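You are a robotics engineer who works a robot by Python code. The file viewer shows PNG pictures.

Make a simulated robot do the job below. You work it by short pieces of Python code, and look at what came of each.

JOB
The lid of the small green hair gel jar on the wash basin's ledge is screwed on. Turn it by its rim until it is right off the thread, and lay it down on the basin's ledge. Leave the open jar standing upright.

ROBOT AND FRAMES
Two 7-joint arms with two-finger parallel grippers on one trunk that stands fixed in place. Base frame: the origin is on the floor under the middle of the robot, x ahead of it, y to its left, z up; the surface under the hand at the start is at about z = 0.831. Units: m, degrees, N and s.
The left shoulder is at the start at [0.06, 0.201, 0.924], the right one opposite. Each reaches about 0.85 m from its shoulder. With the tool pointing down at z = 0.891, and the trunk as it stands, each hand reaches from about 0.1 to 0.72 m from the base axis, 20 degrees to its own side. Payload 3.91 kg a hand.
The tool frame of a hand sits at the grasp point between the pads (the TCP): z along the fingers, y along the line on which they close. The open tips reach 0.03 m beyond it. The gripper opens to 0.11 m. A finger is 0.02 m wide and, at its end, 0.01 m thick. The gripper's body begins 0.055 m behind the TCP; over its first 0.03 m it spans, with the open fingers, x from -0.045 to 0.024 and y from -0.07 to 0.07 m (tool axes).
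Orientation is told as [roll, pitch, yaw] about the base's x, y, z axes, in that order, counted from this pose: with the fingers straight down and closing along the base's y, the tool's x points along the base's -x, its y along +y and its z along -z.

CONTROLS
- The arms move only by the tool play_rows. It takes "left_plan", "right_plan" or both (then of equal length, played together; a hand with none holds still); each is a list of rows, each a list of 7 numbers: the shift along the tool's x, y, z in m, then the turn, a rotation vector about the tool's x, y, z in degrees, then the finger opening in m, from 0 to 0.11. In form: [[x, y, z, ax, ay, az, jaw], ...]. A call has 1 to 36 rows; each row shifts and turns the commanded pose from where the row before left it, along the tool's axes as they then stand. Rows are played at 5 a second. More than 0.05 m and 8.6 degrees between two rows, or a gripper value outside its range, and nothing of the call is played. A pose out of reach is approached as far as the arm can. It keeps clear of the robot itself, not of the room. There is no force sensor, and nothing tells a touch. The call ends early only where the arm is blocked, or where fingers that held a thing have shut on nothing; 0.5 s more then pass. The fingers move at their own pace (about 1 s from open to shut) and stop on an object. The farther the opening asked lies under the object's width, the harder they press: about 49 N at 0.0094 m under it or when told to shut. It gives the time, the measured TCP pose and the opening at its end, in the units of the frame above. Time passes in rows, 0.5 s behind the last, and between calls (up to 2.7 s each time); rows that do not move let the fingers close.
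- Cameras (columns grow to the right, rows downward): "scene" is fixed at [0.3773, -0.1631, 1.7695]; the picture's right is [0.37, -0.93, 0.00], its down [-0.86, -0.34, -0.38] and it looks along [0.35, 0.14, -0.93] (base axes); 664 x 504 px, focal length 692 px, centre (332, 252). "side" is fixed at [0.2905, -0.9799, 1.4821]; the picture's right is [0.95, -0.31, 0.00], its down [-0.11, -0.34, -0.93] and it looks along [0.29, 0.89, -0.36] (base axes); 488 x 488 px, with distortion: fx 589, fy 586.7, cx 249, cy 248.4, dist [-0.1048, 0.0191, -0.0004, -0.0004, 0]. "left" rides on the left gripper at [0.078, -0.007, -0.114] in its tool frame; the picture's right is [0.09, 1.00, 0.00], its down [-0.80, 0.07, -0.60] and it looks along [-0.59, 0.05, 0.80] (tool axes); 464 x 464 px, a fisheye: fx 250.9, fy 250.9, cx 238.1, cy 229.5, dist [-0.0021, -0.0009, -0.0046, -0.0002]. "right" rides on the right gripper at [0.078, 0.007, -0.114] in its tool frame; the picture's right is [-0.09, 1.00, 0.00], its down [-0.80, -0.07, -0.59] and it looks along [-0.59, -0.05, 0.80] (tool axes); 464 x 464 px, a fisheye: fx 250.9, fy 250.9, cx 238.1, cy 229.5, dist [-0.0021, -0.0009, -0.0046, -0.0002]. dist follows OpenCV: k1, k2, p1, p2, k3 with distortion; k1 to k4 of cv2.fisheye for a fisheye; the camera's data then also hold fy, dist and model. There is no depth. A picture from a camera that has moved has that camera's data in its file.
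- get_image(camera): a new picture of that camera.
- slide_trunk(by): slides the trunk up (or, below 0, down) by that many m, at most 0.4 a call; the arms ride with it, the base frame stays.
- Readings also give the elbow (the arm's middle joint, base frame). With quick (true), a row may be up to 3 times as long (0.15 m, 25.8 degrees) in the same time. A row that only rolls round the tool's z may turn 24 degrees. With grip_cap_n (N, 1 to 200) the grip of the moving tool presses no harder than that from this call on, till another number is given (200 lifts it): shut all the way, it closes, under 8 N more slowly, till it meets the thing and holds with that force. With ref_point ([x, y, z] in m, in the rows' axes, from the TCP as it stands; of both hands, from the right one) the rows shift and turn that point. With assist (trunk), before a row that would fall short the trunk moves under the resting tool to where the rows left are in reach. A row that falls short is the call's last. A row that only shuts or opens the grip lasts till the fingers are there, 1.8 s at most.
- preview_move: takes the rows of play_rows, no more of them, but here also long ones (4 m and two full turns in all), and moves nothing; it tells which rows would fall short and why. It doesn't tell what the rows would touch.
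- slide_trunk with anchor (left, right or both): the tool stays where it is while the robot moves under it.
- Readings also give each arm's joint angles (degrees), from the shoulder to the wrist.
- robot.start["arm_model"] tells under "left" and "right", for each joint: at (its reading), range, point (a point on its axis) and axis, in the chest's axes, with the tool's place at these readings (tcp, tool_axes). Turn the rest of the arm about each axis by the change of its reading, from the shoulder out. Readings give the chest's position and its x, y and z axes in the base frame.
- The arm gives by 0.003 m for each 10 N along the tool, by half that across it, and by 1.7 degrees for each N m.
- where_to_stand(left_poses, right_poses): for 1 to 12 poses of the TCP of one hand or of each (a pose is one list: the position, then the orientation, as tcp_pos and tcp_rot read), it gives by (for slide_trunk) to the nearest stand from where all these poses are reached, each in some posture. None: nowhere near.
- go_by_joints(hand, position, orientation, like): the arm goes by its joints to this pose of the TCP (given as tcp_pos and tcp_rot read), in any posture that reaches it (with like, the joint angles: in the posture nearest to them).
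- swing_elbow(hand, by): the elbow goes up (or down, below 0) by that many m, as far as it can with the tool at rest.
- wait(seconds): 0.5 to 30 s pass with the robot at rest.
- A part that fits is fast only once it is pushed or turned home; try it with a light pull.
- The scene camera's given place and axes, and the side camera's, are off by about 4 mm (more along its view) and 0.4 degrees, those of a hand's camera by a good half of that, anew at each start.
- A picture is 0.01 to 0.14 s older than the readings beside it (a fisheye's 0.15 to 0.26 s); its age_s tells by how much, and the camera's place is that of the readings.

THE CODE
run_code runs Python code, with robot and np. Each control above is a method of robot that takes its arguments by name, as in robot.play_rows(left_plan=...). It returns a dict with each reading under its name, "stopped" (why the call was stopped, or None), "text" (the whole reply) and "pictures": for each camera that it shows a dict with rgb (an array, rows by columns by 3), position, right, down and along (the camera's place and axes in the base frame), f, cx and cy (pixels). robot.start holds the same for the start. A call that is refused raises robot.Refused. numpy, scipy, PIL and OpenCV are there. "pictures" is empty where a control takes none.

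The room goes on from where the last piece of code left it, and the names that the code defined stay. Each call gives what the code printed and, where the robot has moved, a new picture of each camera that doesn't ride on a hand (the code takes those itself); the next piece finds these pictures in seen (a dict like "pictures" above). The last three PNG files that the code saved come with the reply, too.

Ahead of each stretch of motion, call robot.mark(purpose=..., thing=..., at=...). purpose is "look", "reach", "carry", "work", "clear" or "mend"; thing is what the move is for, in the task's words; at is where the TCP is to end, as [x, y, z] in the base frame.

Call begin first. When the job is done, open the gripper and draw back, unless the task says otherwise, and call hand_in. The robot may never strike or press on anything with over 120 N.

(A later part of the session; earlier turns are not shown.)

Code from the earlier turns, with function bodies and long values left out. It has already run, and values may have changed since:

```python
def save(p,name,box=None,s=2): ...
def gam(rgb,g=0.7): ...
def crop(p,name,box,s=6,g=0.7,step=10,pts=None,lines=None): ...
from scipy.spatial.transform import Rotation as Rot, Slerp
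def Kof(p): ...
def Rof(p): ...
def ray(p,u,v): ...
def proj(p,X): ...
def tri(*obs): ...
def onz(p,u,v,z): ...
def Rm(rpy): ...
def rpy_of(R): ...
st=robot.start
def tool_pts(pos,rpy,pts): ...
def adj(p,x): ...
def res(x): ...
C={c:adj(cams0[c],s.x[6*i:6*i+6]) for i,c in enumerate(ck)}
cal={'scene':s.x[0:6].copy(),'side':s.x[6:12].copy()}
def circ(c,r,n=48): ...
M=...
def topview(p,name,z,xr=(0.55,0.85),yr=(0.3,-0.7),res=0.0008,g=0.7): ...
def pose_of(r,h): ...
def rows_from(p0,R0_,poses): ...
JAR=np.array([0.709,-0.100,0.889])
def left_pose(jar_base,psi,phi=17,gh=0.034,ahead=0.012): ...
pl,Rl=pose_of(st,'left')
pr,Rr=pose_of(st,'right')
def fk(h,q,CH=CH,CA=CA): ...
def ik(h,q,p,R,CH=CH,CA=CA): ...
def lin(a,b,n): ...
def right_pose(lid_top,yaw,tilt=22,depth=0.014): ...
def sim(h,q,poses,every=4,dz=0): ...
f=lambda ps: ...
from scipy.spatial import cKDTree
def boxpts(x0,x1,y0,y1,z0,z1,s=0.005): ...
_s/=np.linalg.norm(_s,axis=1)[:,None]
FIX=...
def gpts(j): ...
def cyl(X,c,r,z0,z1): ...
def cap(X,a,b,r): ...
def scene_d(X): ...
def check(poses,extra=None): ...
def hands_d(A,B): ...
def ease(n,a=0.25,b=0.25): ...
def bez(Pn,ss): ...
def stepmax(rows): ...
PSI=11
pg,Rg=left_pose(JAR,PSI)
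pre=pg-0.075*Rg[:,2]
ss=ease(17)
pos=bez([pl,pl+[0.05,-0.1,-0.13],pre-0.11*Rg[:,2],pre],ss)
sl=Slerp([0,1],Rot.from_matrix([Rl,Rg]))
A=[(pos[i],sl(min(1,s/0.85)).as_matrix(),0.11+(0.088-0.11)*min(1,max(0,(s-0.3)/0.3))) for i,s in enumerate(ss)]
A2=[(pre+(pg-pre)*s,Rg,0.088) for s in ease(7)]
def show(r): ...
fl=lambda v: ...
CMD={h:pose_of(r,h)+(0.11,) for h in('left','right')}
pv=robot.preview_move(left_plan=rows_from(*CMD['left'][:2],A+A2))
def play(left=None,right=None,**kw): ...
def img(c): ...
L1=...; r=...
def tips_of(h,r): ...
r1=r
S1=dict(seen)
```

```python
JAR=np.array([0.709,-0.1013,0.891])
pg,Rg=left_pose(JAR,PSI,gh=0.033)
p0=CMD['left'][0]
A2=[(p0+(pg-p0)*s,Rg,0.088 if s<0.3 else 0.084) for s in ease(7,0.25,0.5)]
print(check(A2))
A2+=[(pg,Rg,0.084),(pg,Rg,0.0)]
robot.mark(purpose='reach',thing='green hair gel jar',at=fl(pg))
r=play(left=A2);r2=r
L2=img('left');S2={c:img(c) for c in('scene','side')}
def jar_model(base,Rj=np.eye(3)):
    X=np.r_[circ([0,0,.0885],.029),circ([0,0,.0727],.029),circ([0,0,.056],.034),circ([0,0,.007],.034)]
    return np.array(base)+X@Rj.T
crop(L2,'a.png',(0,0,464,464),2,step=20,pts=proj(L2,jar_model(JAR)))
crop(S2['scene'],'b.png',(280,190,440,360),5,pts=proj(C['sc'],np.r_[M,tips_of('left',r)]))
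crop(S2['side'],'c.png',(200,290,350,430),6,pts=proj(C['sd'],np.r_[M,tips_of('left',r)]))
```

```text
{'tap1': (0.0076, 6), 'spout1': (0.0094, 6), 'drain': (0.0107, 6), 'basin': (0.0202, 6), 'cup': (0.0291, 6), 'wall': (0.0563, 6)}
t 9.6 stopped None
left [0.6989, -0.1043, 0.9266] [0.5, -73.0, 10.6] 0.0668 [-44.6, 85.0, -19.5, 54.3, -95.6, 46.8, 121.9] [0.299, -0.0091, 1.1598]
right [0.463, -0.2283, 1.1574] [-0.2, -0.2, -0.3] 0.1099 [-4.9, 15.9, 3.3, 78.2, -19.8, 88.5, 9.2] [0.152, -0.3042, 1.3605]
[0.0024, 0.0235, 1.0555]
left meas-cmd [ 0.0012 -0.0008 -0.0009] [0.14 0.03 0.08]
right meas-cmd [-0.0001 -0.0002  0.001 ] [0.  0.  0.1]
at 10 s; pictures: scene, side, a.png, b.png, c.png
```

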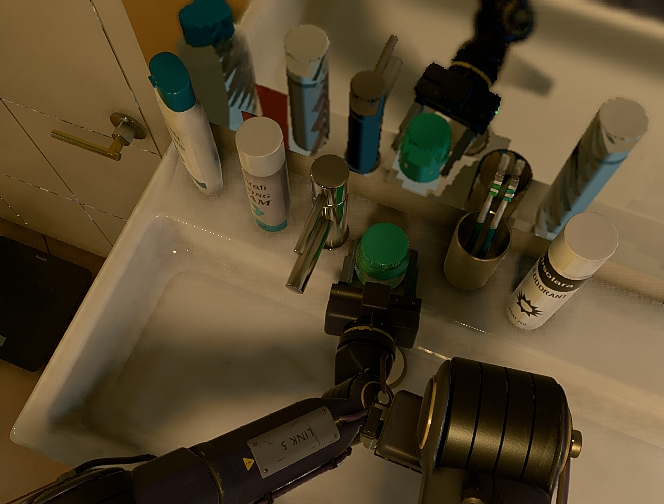

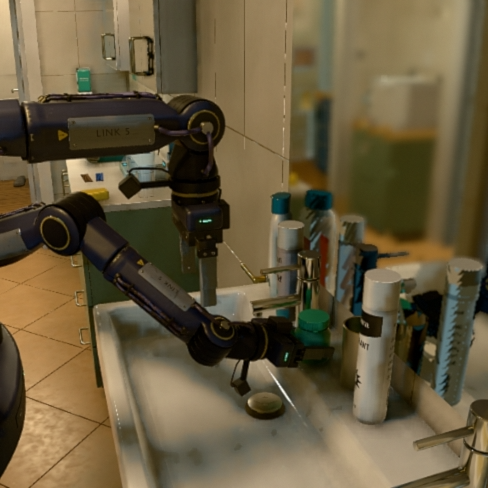

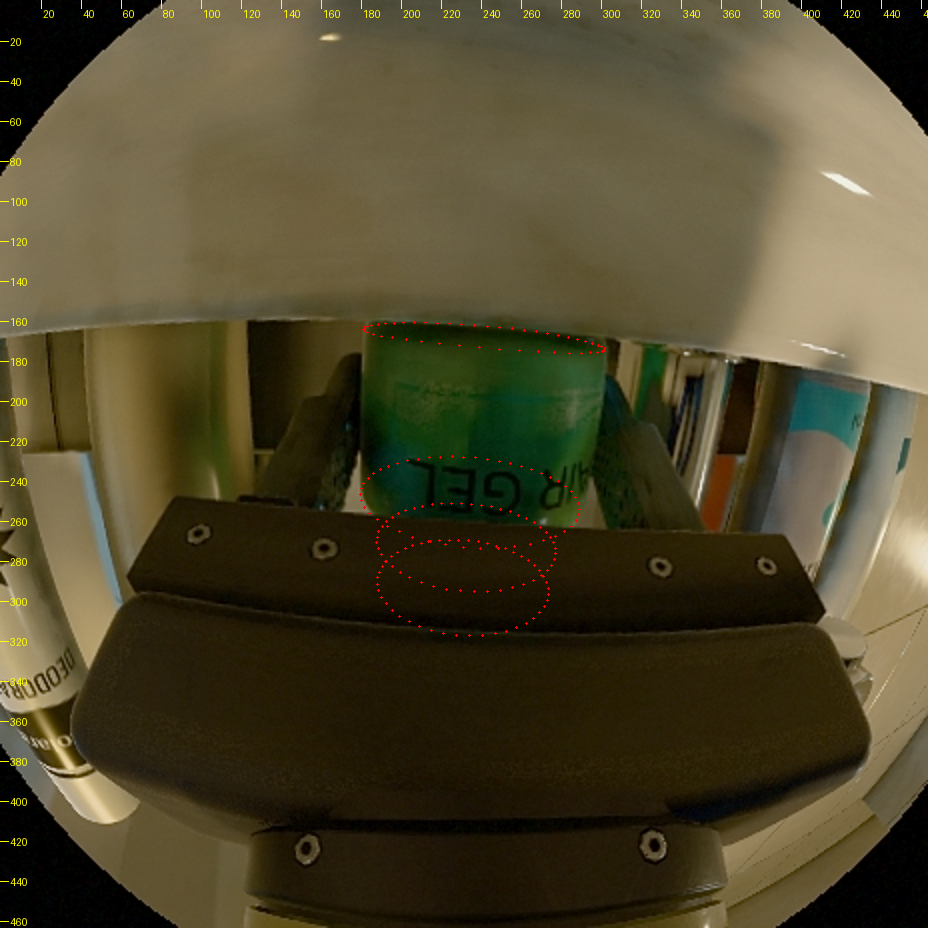

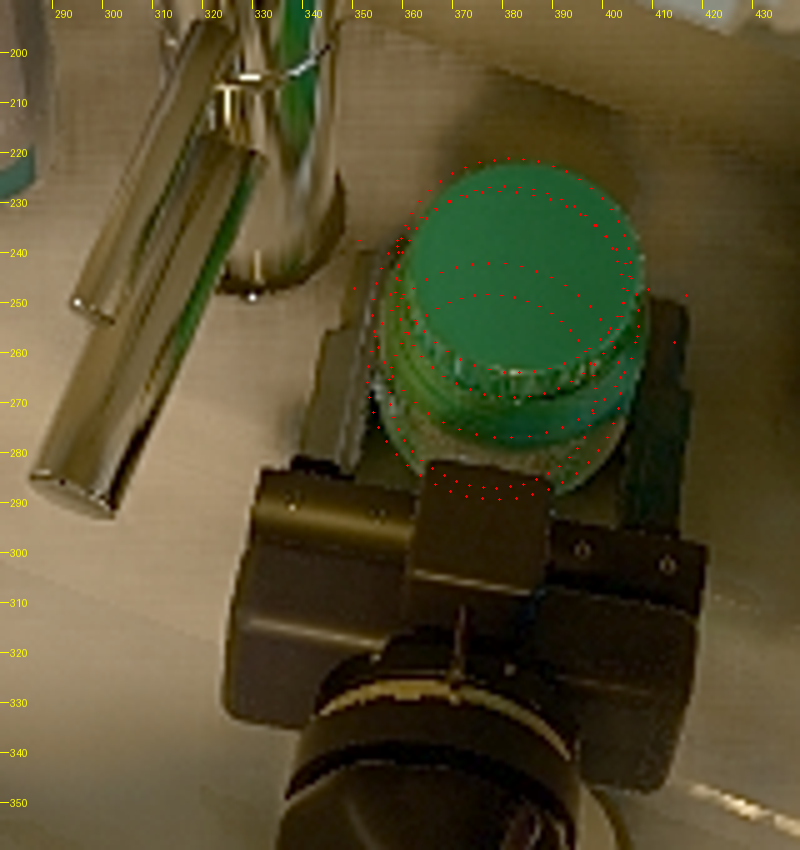

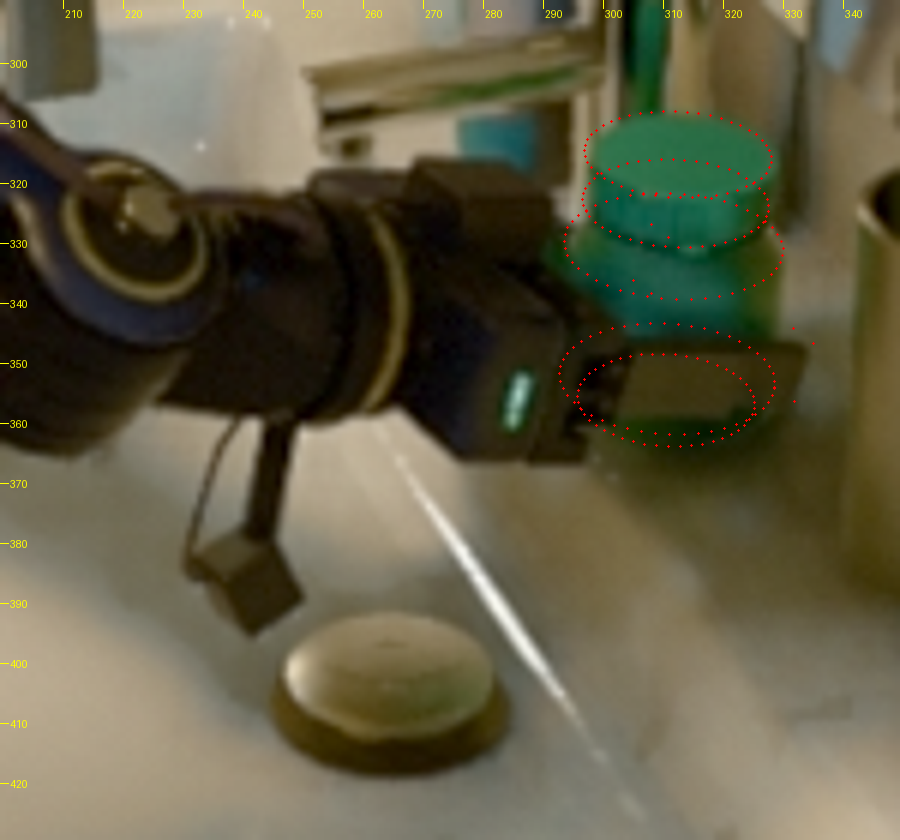

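```python
lt,_e=tri((C['sc'],384.3,242.6),(C['sd'],312.9,315.7));print(lt,_e)
pm,Rmm=pose_of(r2,'left');print('lid in tool',Rmm.T@(lt-pm))
GRASP=(pm.copy(),Rmm.copy())
lt_in=Rmm.T@(np.array([0.7095,-0.1022,0.9785])-pm);lt_in[1]=0;print(lt_in)
W=np.array([0.53,-0.11,0.935]);PW=-3
pw,Rw=left_pose(W,PW,gh=0.033);LT=pw+Rw@lt_in;print(LT)
TILT=20;DEP=0.012
def plan_carry(Y0,N=24):
    sL=np.r_[ease(N-5,0.3,0.35),np.ones(5)]
    pos=bez([pg,pg+[0,0,0.03],pg+[-0.05,-0.012,0.03],pw+[0.06,-0.015,0],pw],sL)
    BL=[(pos[i],Rm([0,-73,PSI+(PW-PSI)*np.clip((s-0.4)/0.6,0,1)]),0.0) for i,s in enumerate(sL)]
    pe,Re=right_pose(LT+[0,0,0.04],Y0,TILT,DEP)
    sR=ease(N,0.2,0.25);p0=CMD['right'][0]
    pos=bez([p0,p0+[0.02,0.04,0],pe+[0,0,0.05],pe],sR)
    BR=[(pos[i],Rm([0,-TILT*s,Y0*s]),0.11-0.03*min(1,max(0,(s-0.5)/0.25))) for i,s in enumerate(sR)]
    return BL,BR
for Y0 in(-150,-142,-135):
    BL,BR=plan_carry(Y0)
    tailR=[right_pose(LT,y,TILT,DEP)+(0.057,) for y in np.linspace(Y0,185,12)]
    pv=robot.preview_move(left_plan=rows_from(*CMD['left'][:2],BL+[BL[-1]]*12),right_plan=rows_from(*CMD['right'][:2],BR+tailR))
    print(Y0,pv['text'])
BL,BR=plan_carry(-142)
print(stepmax(rows_from(*CMD['left'][:2],BL)),stepmax(rows_from(*CMD['right'][:2],BR)))
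print(check(BL));print(check(BR));print(check(tailR));print(hands_d(BL,BR))
JP=(jar_model(JAR)-pg)@Rg;print(check(BL[3:],JP))
full=[right_pose(LT,y,TILT,DEP)+(0.057,) for y in np.arange(-142,186,8)]
print(hands_d([BL[-1]]*len(full),full))
sim('left',r2['left_joint angles'],BL,8,0.13);q=sim('right',r2['right_joint angles'],BR+full,8,0.13)
```

```text
[ 0.7093 -0.1022  0.9775] [0.0003, 0.0003]
lid in tool [-0.05177763  0.0001924  -0.00473495]
[-0.05279141  0.         -0.00483964]
[ 0.5293318  -0.10996498  1.02340811]
-150 every row is in reach
-142 every row is in reach
-135 every row is in reach
(np.float64(0.0152), np.float64(1.82)) (np.float64(0.0095), np.float64(7.71))
{'spout1': (0.0085, 1), 'drain': (0.012, 0), 'basin': (0.0215, 0), 'tap1': (0.0456, 0), 'lever1': (0.0531, 4), 'cup': (0.0564, 0)}
{'lever1': (0.0938, 23), 'tap1': (0.0946, 23), 'foam': (0.1031, 23), 'wall': (0.1262, 23), 'spout1': (0.1295, 23), 'brush': (0.1568, 23)}
{'lever1': (0.0539, 0), 'tap1': (0.0703, 11), 'spout1': (0.0828, 10), 'deo': (0.0848, 9), 'foam': (0.0889, 0), 'brush': (0.0968, 10)}
[0.081, 0.076, 0.068, 0.06, 0.052, 0.05, 0.054, 0.056, 0.05, 0.046, 0.044, 0.047, 0.055, 0.052, 0.051, 0.05, 0.048, 0.044, 0.039, 0.035, 0.031, 0.029, 0.027, 0.026]
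{'basin': (0.0265, 0), 'tap1': (0.0338, 0), 'spout1': (0.038, 0), 'cup': (0.0519, 0), 'lever1': (0.0609, 4), 'wall': (0.0621, 0)}
[0.021, 0.018, 0.015, 0.012, 0.011, 0.009, 0.006, 0.005, 0.003, 0.003, 0.004, 0.005, 0.007, 0.01, 0.014, 0.018, 0.023, 0.028, 0.027, 0.022, 0.017, 0.013, 0.009, 0.006, 0.005, 0.003, 0.003, 0.004, 0.005, 0.007, 0.009, 0.011, 0.013, 0.015, 0.019, 0.022, 0.026, 0.03, 0.031, 0.033, 0.033]
left 7 [-53.  77. -19.  69. -96.  51. 127.] e0.0000 elb [0.263 0.01  1.219] wr [ 0.441 -0.151  1.021]
left 15 [ -63.   65.  -20.   98. -113.   49.  148.] e0.0000 elb [0.201 0.022 1.284] wr [ 0.333 -0.106  1.031]
left 23 [ -64.   64.  -20.  100. -115.   50.  150.] e0.0000 elb [0.197 0.025 1.289] wr [ 0.323 -0.099  1.031]
right 7 [-15.  20.  -1.  78. -23.  83.  59.] e0.0000 elb [ 0.173 -0.252  1.371] wr [ 0.473 -0.168  1.353]
right 15 [-27.  37. -11.  65. -23.  93. 123.] e0.0000 elb [ 0.244 -0.176  1.346] wr [ 0.537 -0.073  1.317]
right 23 [-26.  49. -17.  53. -13. 102. 157.] e0.0000 elb [ 0.293 -0.14   1.305] wr [ 0.593 -0.06   1.272]
right 31 [-29.  41.  -9.  76. -31.  79. 117.] e0.0000 elb [ 0.259 -0.158  1.335] wr [ 0.524 -0.03   1.232]
right 39 [-18.  28.   3.  95. -40.  55.  63.] e0.0000 elb [ 0.211 -0.227  1.36 ] wr [ 0.455 -0.08   1.232]
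right 47 [  8.  26.  24.  94. -24.  50. -19.] e0.0000 elb [ 0.209 -0.296  1.341] wr [ 0.47  -0.164  1.232]
right 55 [ 18.  41.  40.  74. -24.  78. -83.] e0.0000 elb [ 0.275 -0.323  1.28 ] wr [ 0.552 -0.187  1.232]
right 63 [   8.   55.   45.   56.  -39.  105. -139.] e0.0000 elb [ 0.337 -0.277  1.231] wr [ 0.609 -0.124  1.232]
right 64 [   7.   56.   45.   55.  -42.  107. -146.] e0.0000 elb [ 0.34  -0.27   1.229] wr [ 0.61  -0.113  1.232]
at 10 s; pictures: scene, side
```

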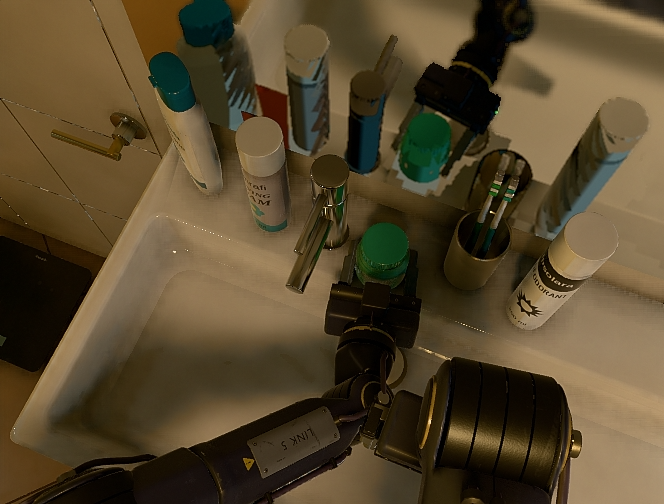

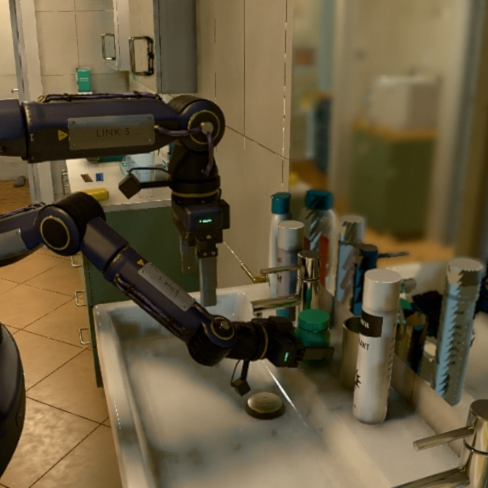

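```python
bx=np.array([[x,y,z] for x in(-.045,) for y in(-.015,.015) for z in(-.055,-.06,-.065,-.07,-.1)])
crop(S2['scene'],'a.png',(345,265,410,330),14,0.45,step=5,pts=proj(C['sc'],pm+bx@Rmm.T))
p1_,R1_=pose_of(r1,'left')
crop(S1['side'],'b.png',(220,300,280,350),16,0.45,step=5,pts=proj(C['sd'],p1_+bx@R1_.T))
crop(S1['scene'],'c.png',(305,270,430,380),8,0.45,step=5,pts=proj(C['sc'],p1_+np.r_[bx,[[-.01,s*(.044+t),z] for s in(-1,1) for t in(0,.01,.016) for z in(.005,-.038)]]@R1_.T))
```

```text
at 10 s; pictures: a.png, b.png, c.png
```

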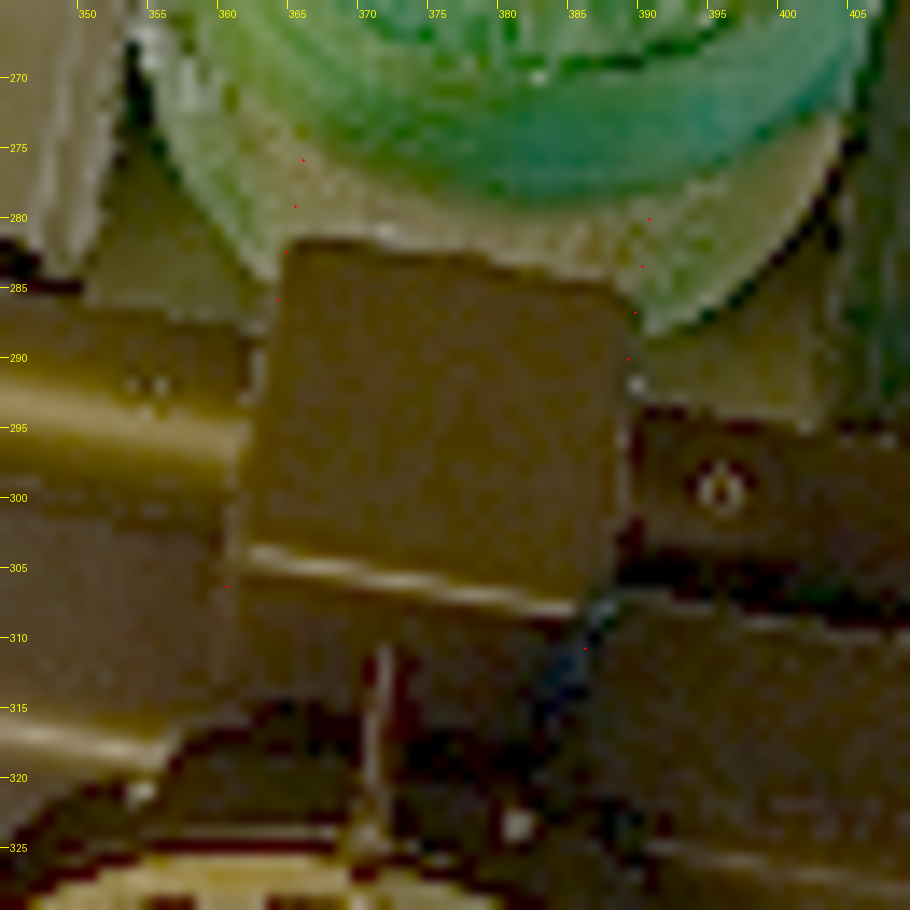

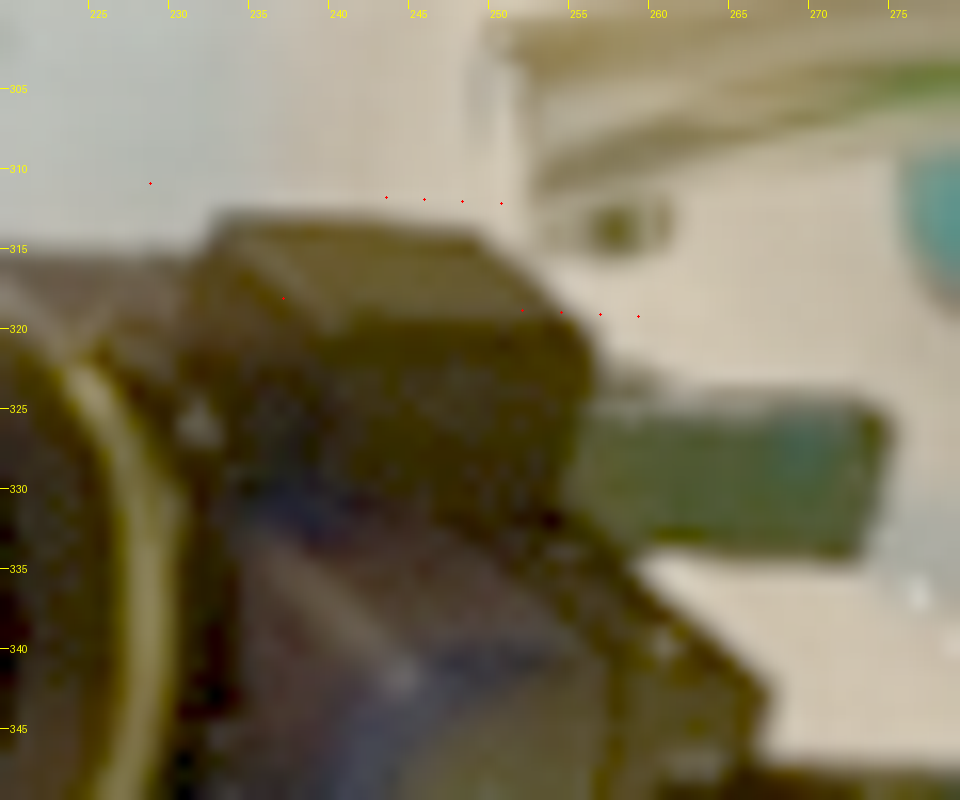

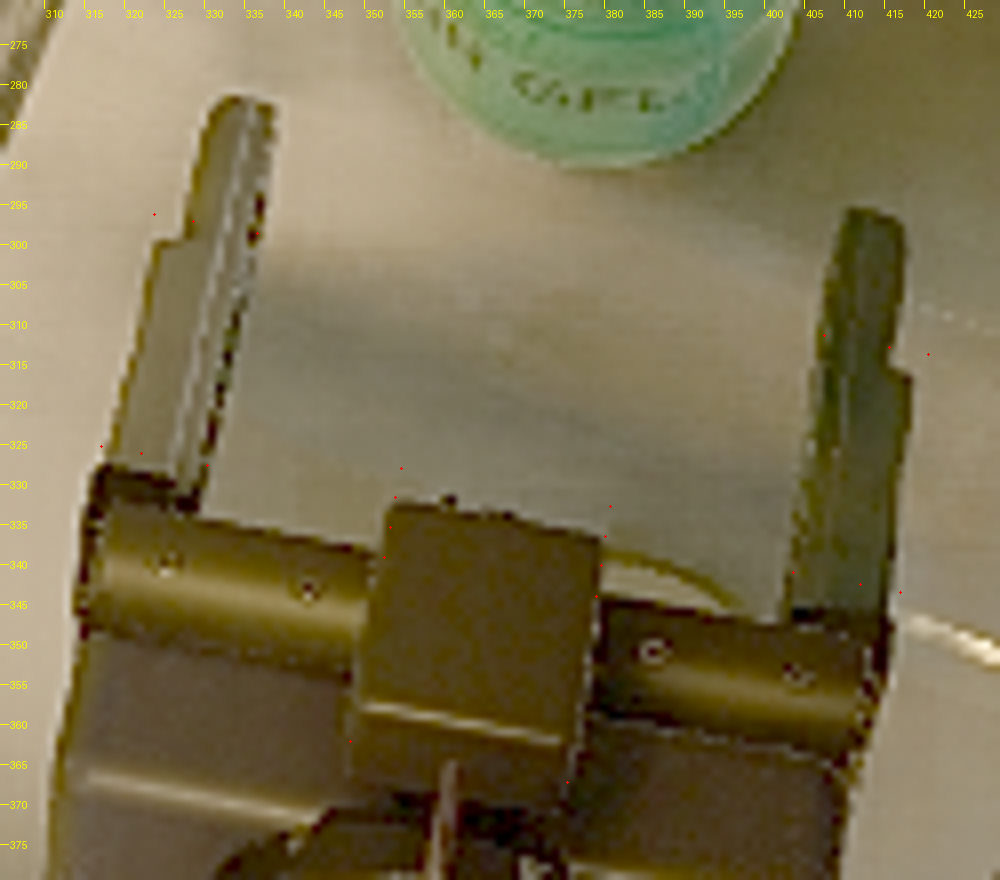

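```python
FIX=np.vstack([boxpts(-.024,.024,-.062,.062,-.105,-.055),boxpts(-.045,-.024,-.017,.017,-.098,-.061),boxpts(.065,.10,-.02,.02,-.15,-.105),
   np.vstack([circ([0,0,z],.035,24) for z in np.arange(-.17,-.1,.01)]),_s*0.062+[0,0,-.205]])
Y0=-148
BL,BR=plan_carry(Y0,24)
print(stepmax(rows_from(*CMD['right'][:2],BR)),hands_d(BL,BR))
robot.mark(purpose='carry',thing='green hair gel jar, out over the basin and under the right hand',at=fl(pw))
r=play(left=BL,right=BR);r3=r
L3=img('left');R3=img('right');S3={c:img(c) for c in('scene','side')}
def jar_now(r):
    p,R=pose_of(r,'left');Rj=R@GRASP[1].T;top=p+R@lt_in;return top,Rj
top,Rj=jar_now(r);print(top,Rj[:,2]);JM=jar_model(top-Rj[:,2]*0.0885,Rj)
crop(R3,'a.png',(120,80,360,300),4.5,pts=proj(R3,np.r_[JM[:48],tips_of('right',r)]))
crop(S3['side'],'b.png',(140,230,280,380),7,0.55,pts=proj(C['sd'],np.r_[JM,tips_of('right',r),tips_of('left',r)]))
crop(L3,'c.png',(0,0,464,464),2,step=20,pts=proj(L3,JM))
```

```text
(np.float64(0.0095), np.float64(8.03)) [0.081, 0.076, 0.068, 0.06, 0.052, 0.05, 0.055, 0.056, 0.049, 0.045, 0.042, 0.046, 0.055, 0.055, 0.051, 0.051, 0.048, 0.045, 0.042, 0.038, 0.036, 0.035, 0.035, 0.035]
t 15.4 stopped None
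left [0.5184, -0.1114, 0.9715] [-0.1, -73.0, -2.8] 0.0668 [-63.3, 63.9, -19.1, 100.2, -115.3, 50.2, 149.9] [0.1961, -0.0037, 1.2851]
right [0.5371, -0.1052, 1.0798] [-0.3, -19.8, -147.7] 0.0792 [-26.4, 49.8, -19.8, 51.5, -9.7, 103.3, 160.4] [0.2911, -0.1692, 1.2961]
[0.0026, 0.0241, 1.0555]
left meas-cmd [-0.0001 -0.002  -0.    ] [-0.03  0.    0.1 ]
right meas-cmd [-0.0009 -0.0007  0.0002] [ 0.35 -0.02  0.2 ]
[ 0.52919406 -0.11191946  1.02339965] [0.00016487 0.00305725 0.99999531]
at 15 s; pictures: scene, side, a.png, b.png, c.png
```

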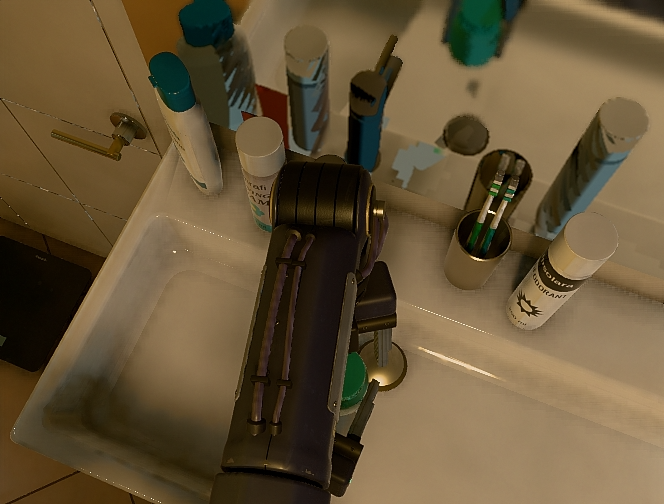

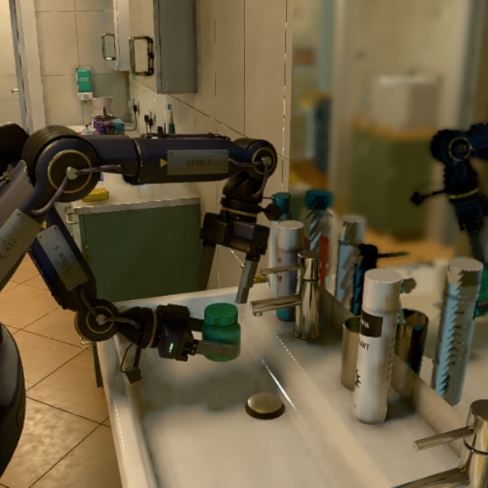

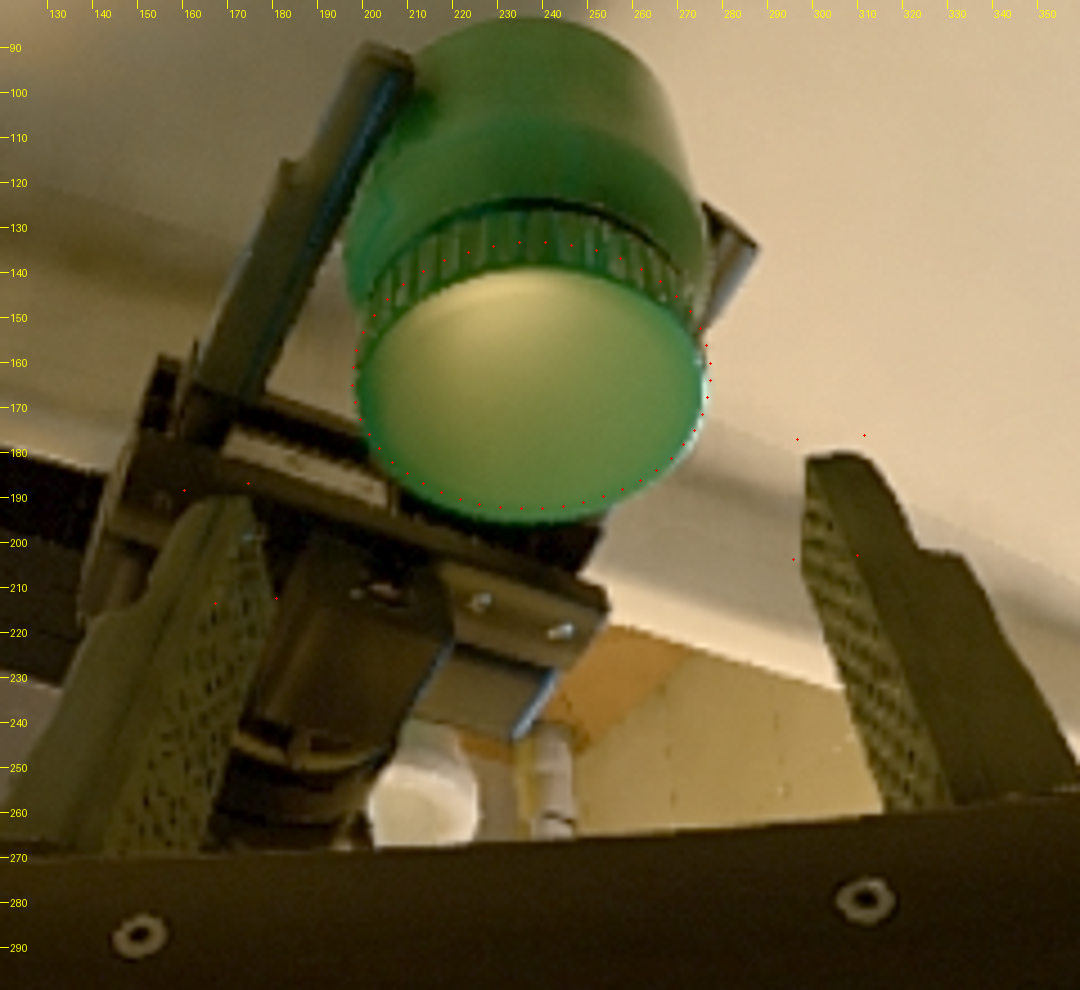

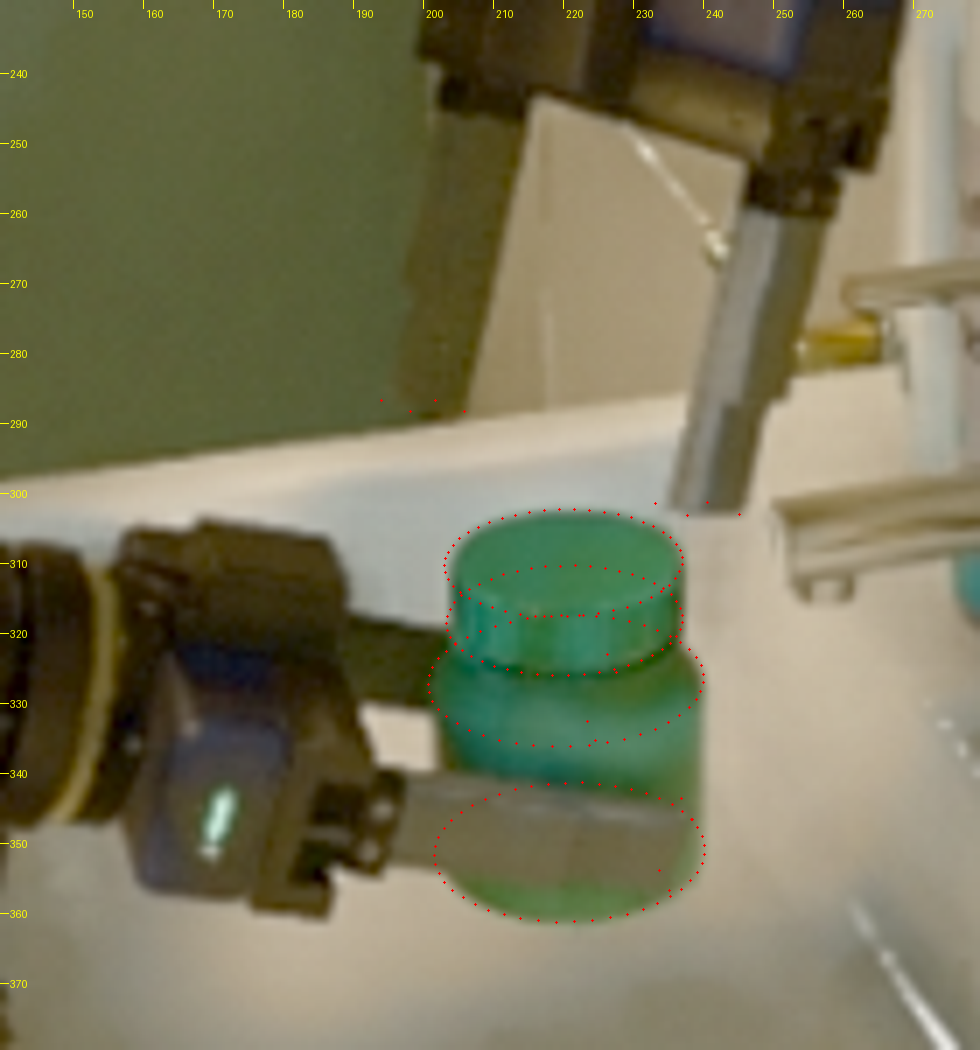

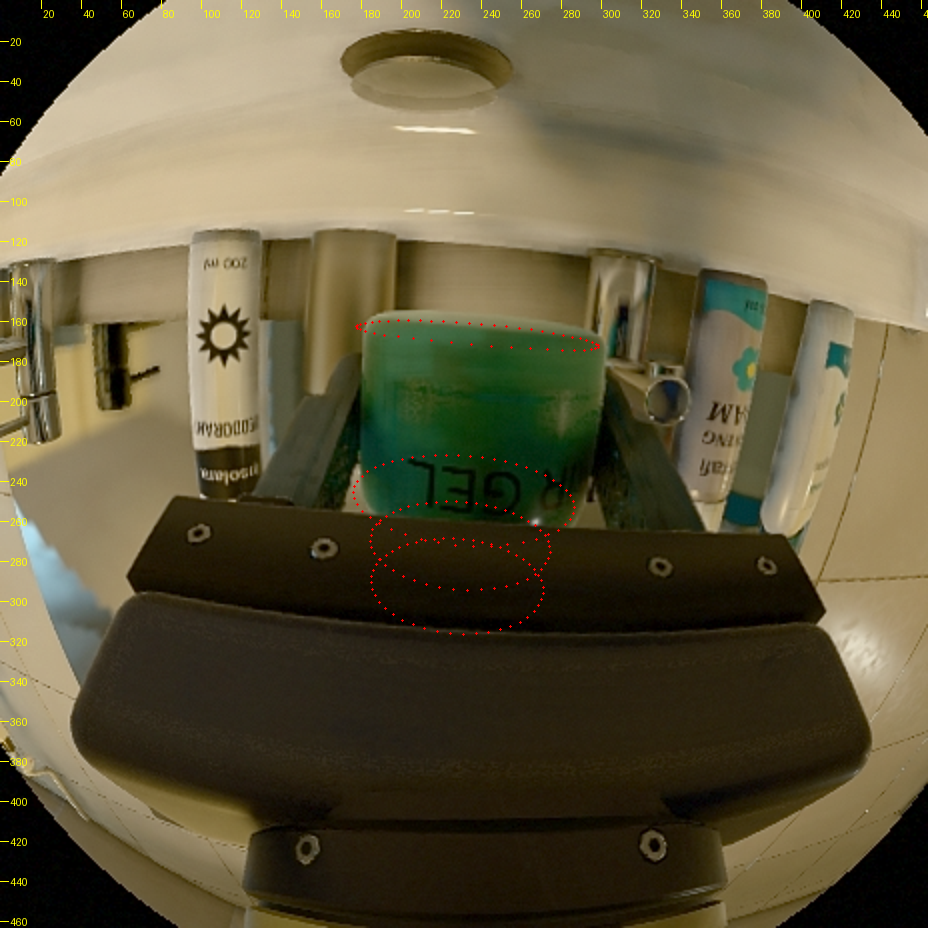

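```python
LT=np.array([0.5292,-0.1115,1.0232])
pe,Re=right_pose(LT,Y0,TILT,DEP)
p0=CMD['right'][0]
D=[(p0+(pe-p0)*s,Re,0.08 if s<0.4 else 0.072) for s in ease(5,0.25,0.5)]+[(pe,Re,0.072),(pe,Re,0.0)]
robot.mark(purpose='reach',thing='rim of the hair gel jar lid',at=fl(pe))
r=play(right=D);r4=r
def look(r,tag=''):
    L=img('left');R=img('right');S=img('side')
    top,Rj=jar_now(r);print('lid seat',top.round(4),Rj[:,2].round(3));JM=jar_model(top-Rj[:,2]*0.0885,Rj)
    p,Rr_=pose_of(r,'right');print('tip centre - seat top',(p+0.03*Rr_[:,2]-top).round(4))
    crop(R,'a.png',(120,80,360,300),4.5,0.6)
    crop(S,'b.png',(160,260,280,380),8,0.55)
    crop(L,'c.png',(120,120,360,300),3,0.6,step=20)
    return L,R,S
V4=look(r)
```

```text
t 18.0 stopped None
left [0.5183, -0.1117, 0.9715] [0.2, -72.9, -3.2] 0.0668 [-63.4, 63.9, -19.1, 100.2, -115.3, 50.2, 149.8] [0.1961, -0.0037, 1.2851]
right [0.5362, -0.1066, 1.0393] [-0.4, -19.9, -147.7] 0.0563 [-25.7, 50.9, -20.1, 56.9, -9.3, 96.8, 161.0] [0.2963, -0.1646, 1.289]
[0.0027, 0.0242, 1.0555]
left meas-cmd [-0.0002 -0.0023 -0.    ] [ 0.06  0.1  -0.01]
right meas-cmd [-0.0017 -0.0005 -0.0001] [0.37 0.12 0.16]
lid seat [ 0.5292 -0.1123  1.0234] [0.002 0.001 1.   ]
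tip centre - seat top [-0.0017  0.0004 -0.0123]
at 18 s; pictures: scene, side, a.png, b.png, c.png
```

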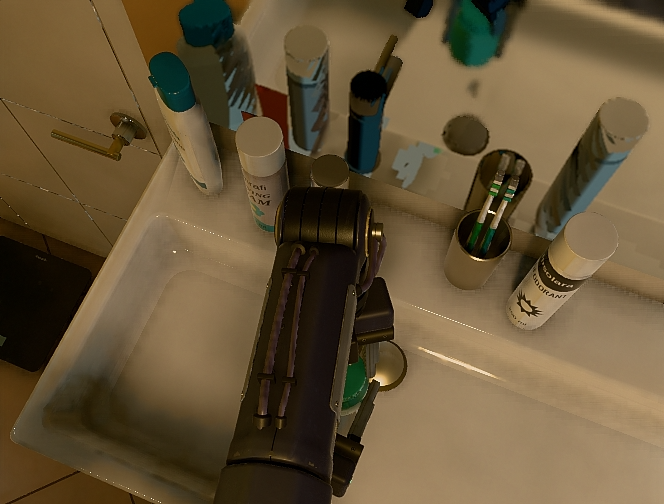

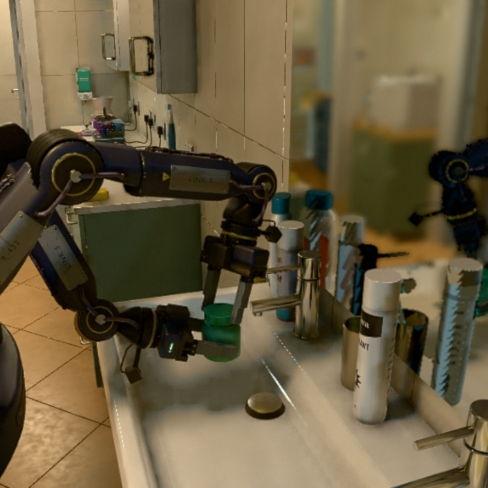

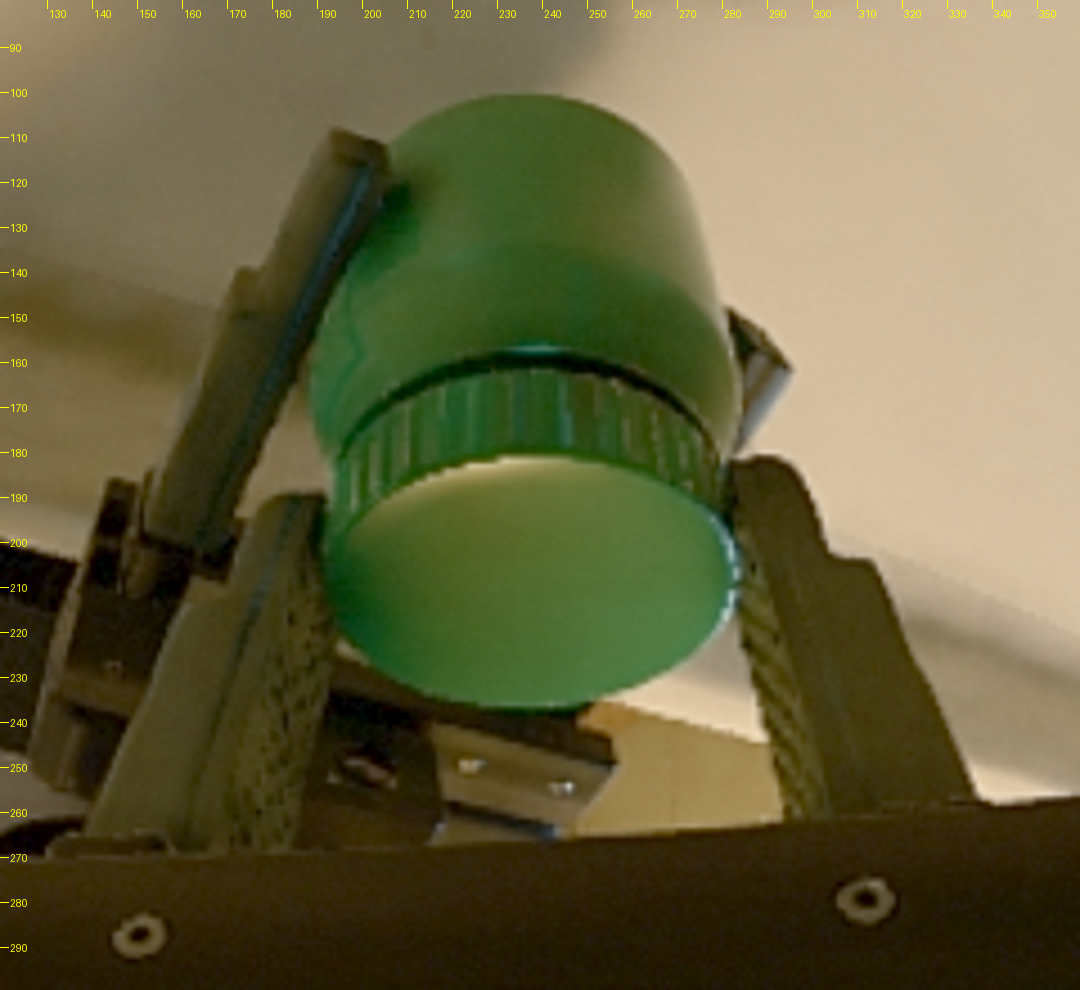

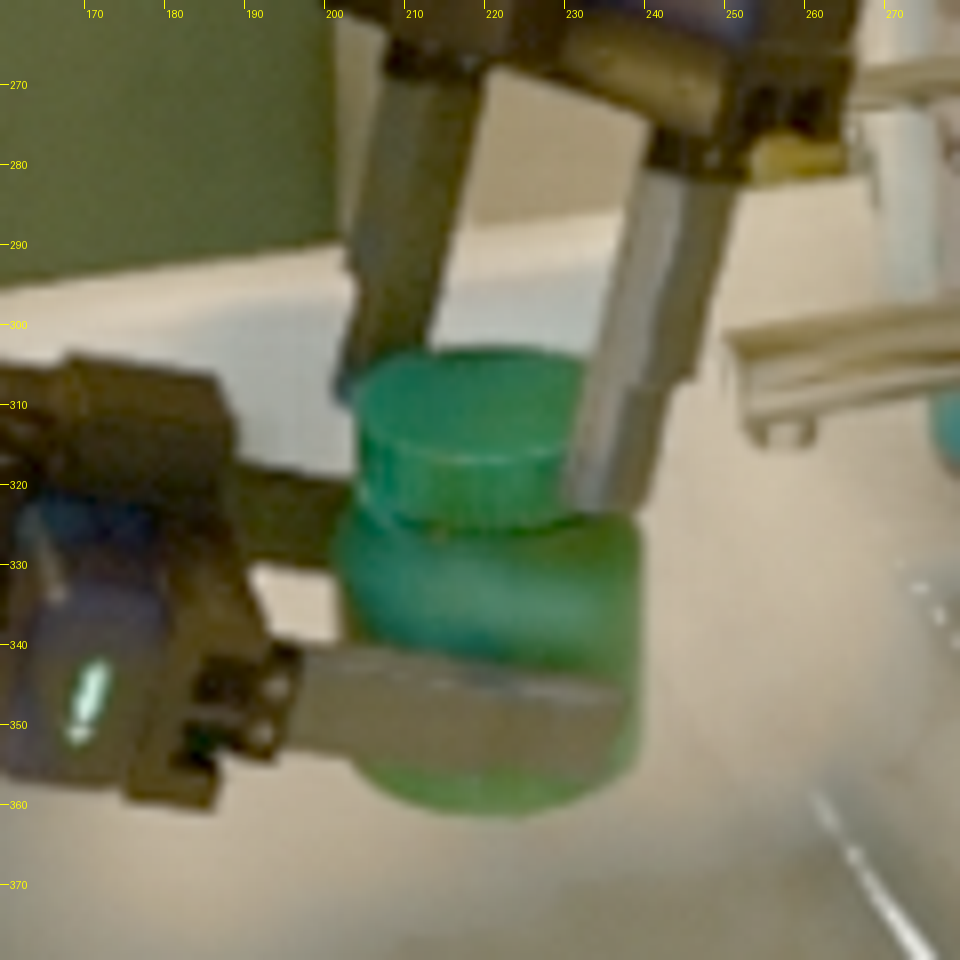

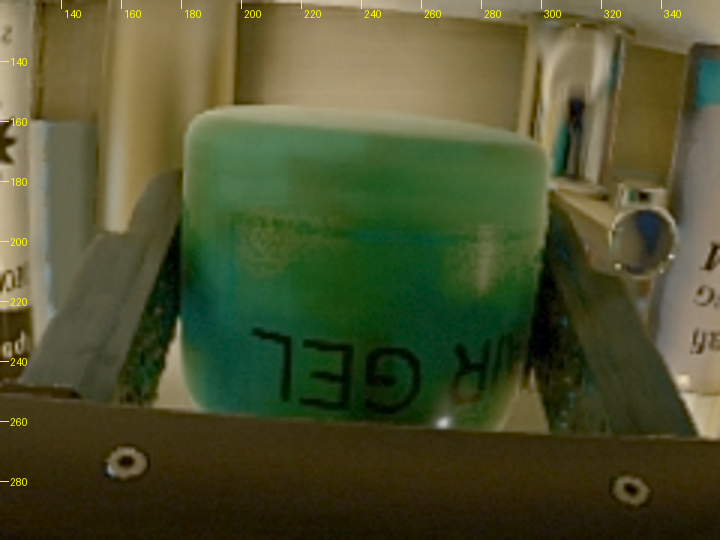

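```python
PITCH=0.004
def turn_pose(y,extra=0): return right_pose(LT+[0,0,PITCH*(y-Y0)/360+extra],y,TILT,DEP)+(0.0,)
ys=Y0+148*ease(20,0.15,0.1)
T1=[turn_pose(y) for y in ys]
print(stepmax(rows_from(*CMD['right'][:2],T1)),min(hands_d([CMD['left'][:2]+(0.067,)]*len(T1),[t[:2]+(0.057,) for t in T1])))
pv=robot.preview_move(right_plan=rows_from(*CMD['right'][:2],T1));print(pv['text'])
if 'every row' in pv['text']:
    robot.mark(purpose='work',thing='lid of the hair gel jar: unscrew by its rim',at=fl(T1[-1][0]))
    r=play(right=T1);r5=r
    V5=look(r)
```

```text
(np.float64(0.0015), np.float64(8.46)) 0.008
every row is in reach
t 22.7 stopped None
left [0.518, -0.1111, 0.9719] [0.8, -73.6, -3.7] 0.0668 [-63.5, 64.3, -19.1, 100.3, -115.6, 50.9, 150.3] [0.1963, -0.0071, 1.2852]
right [0.5191, -0.1111, 1.0413] [-0.1, -20.3, 0.5] 0.0563 [-10.9, 24.5, 8.1, 97.8, -36.3, 48.7, 36.1] [0.1972, -0.2812, 1.3514]
[0.0017, 0.0234, 1.0574]
left meas-cmd [-0.0005 -0.0017  0.0004] [ 0.19 -0.61  0.07]
right meas-cmd [0.0002 0.0004 0.0003] [-0.09 -0.3   0.47]
lid seat [ 0.5282 -0.1118  1.0239] [-0.011 -0.001  1.   ]
tip centre - seat top [ 0.0013  0.0008 -0.0107]
at 23 s; pictures: scene, side, a.png, b.png, c.png
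```

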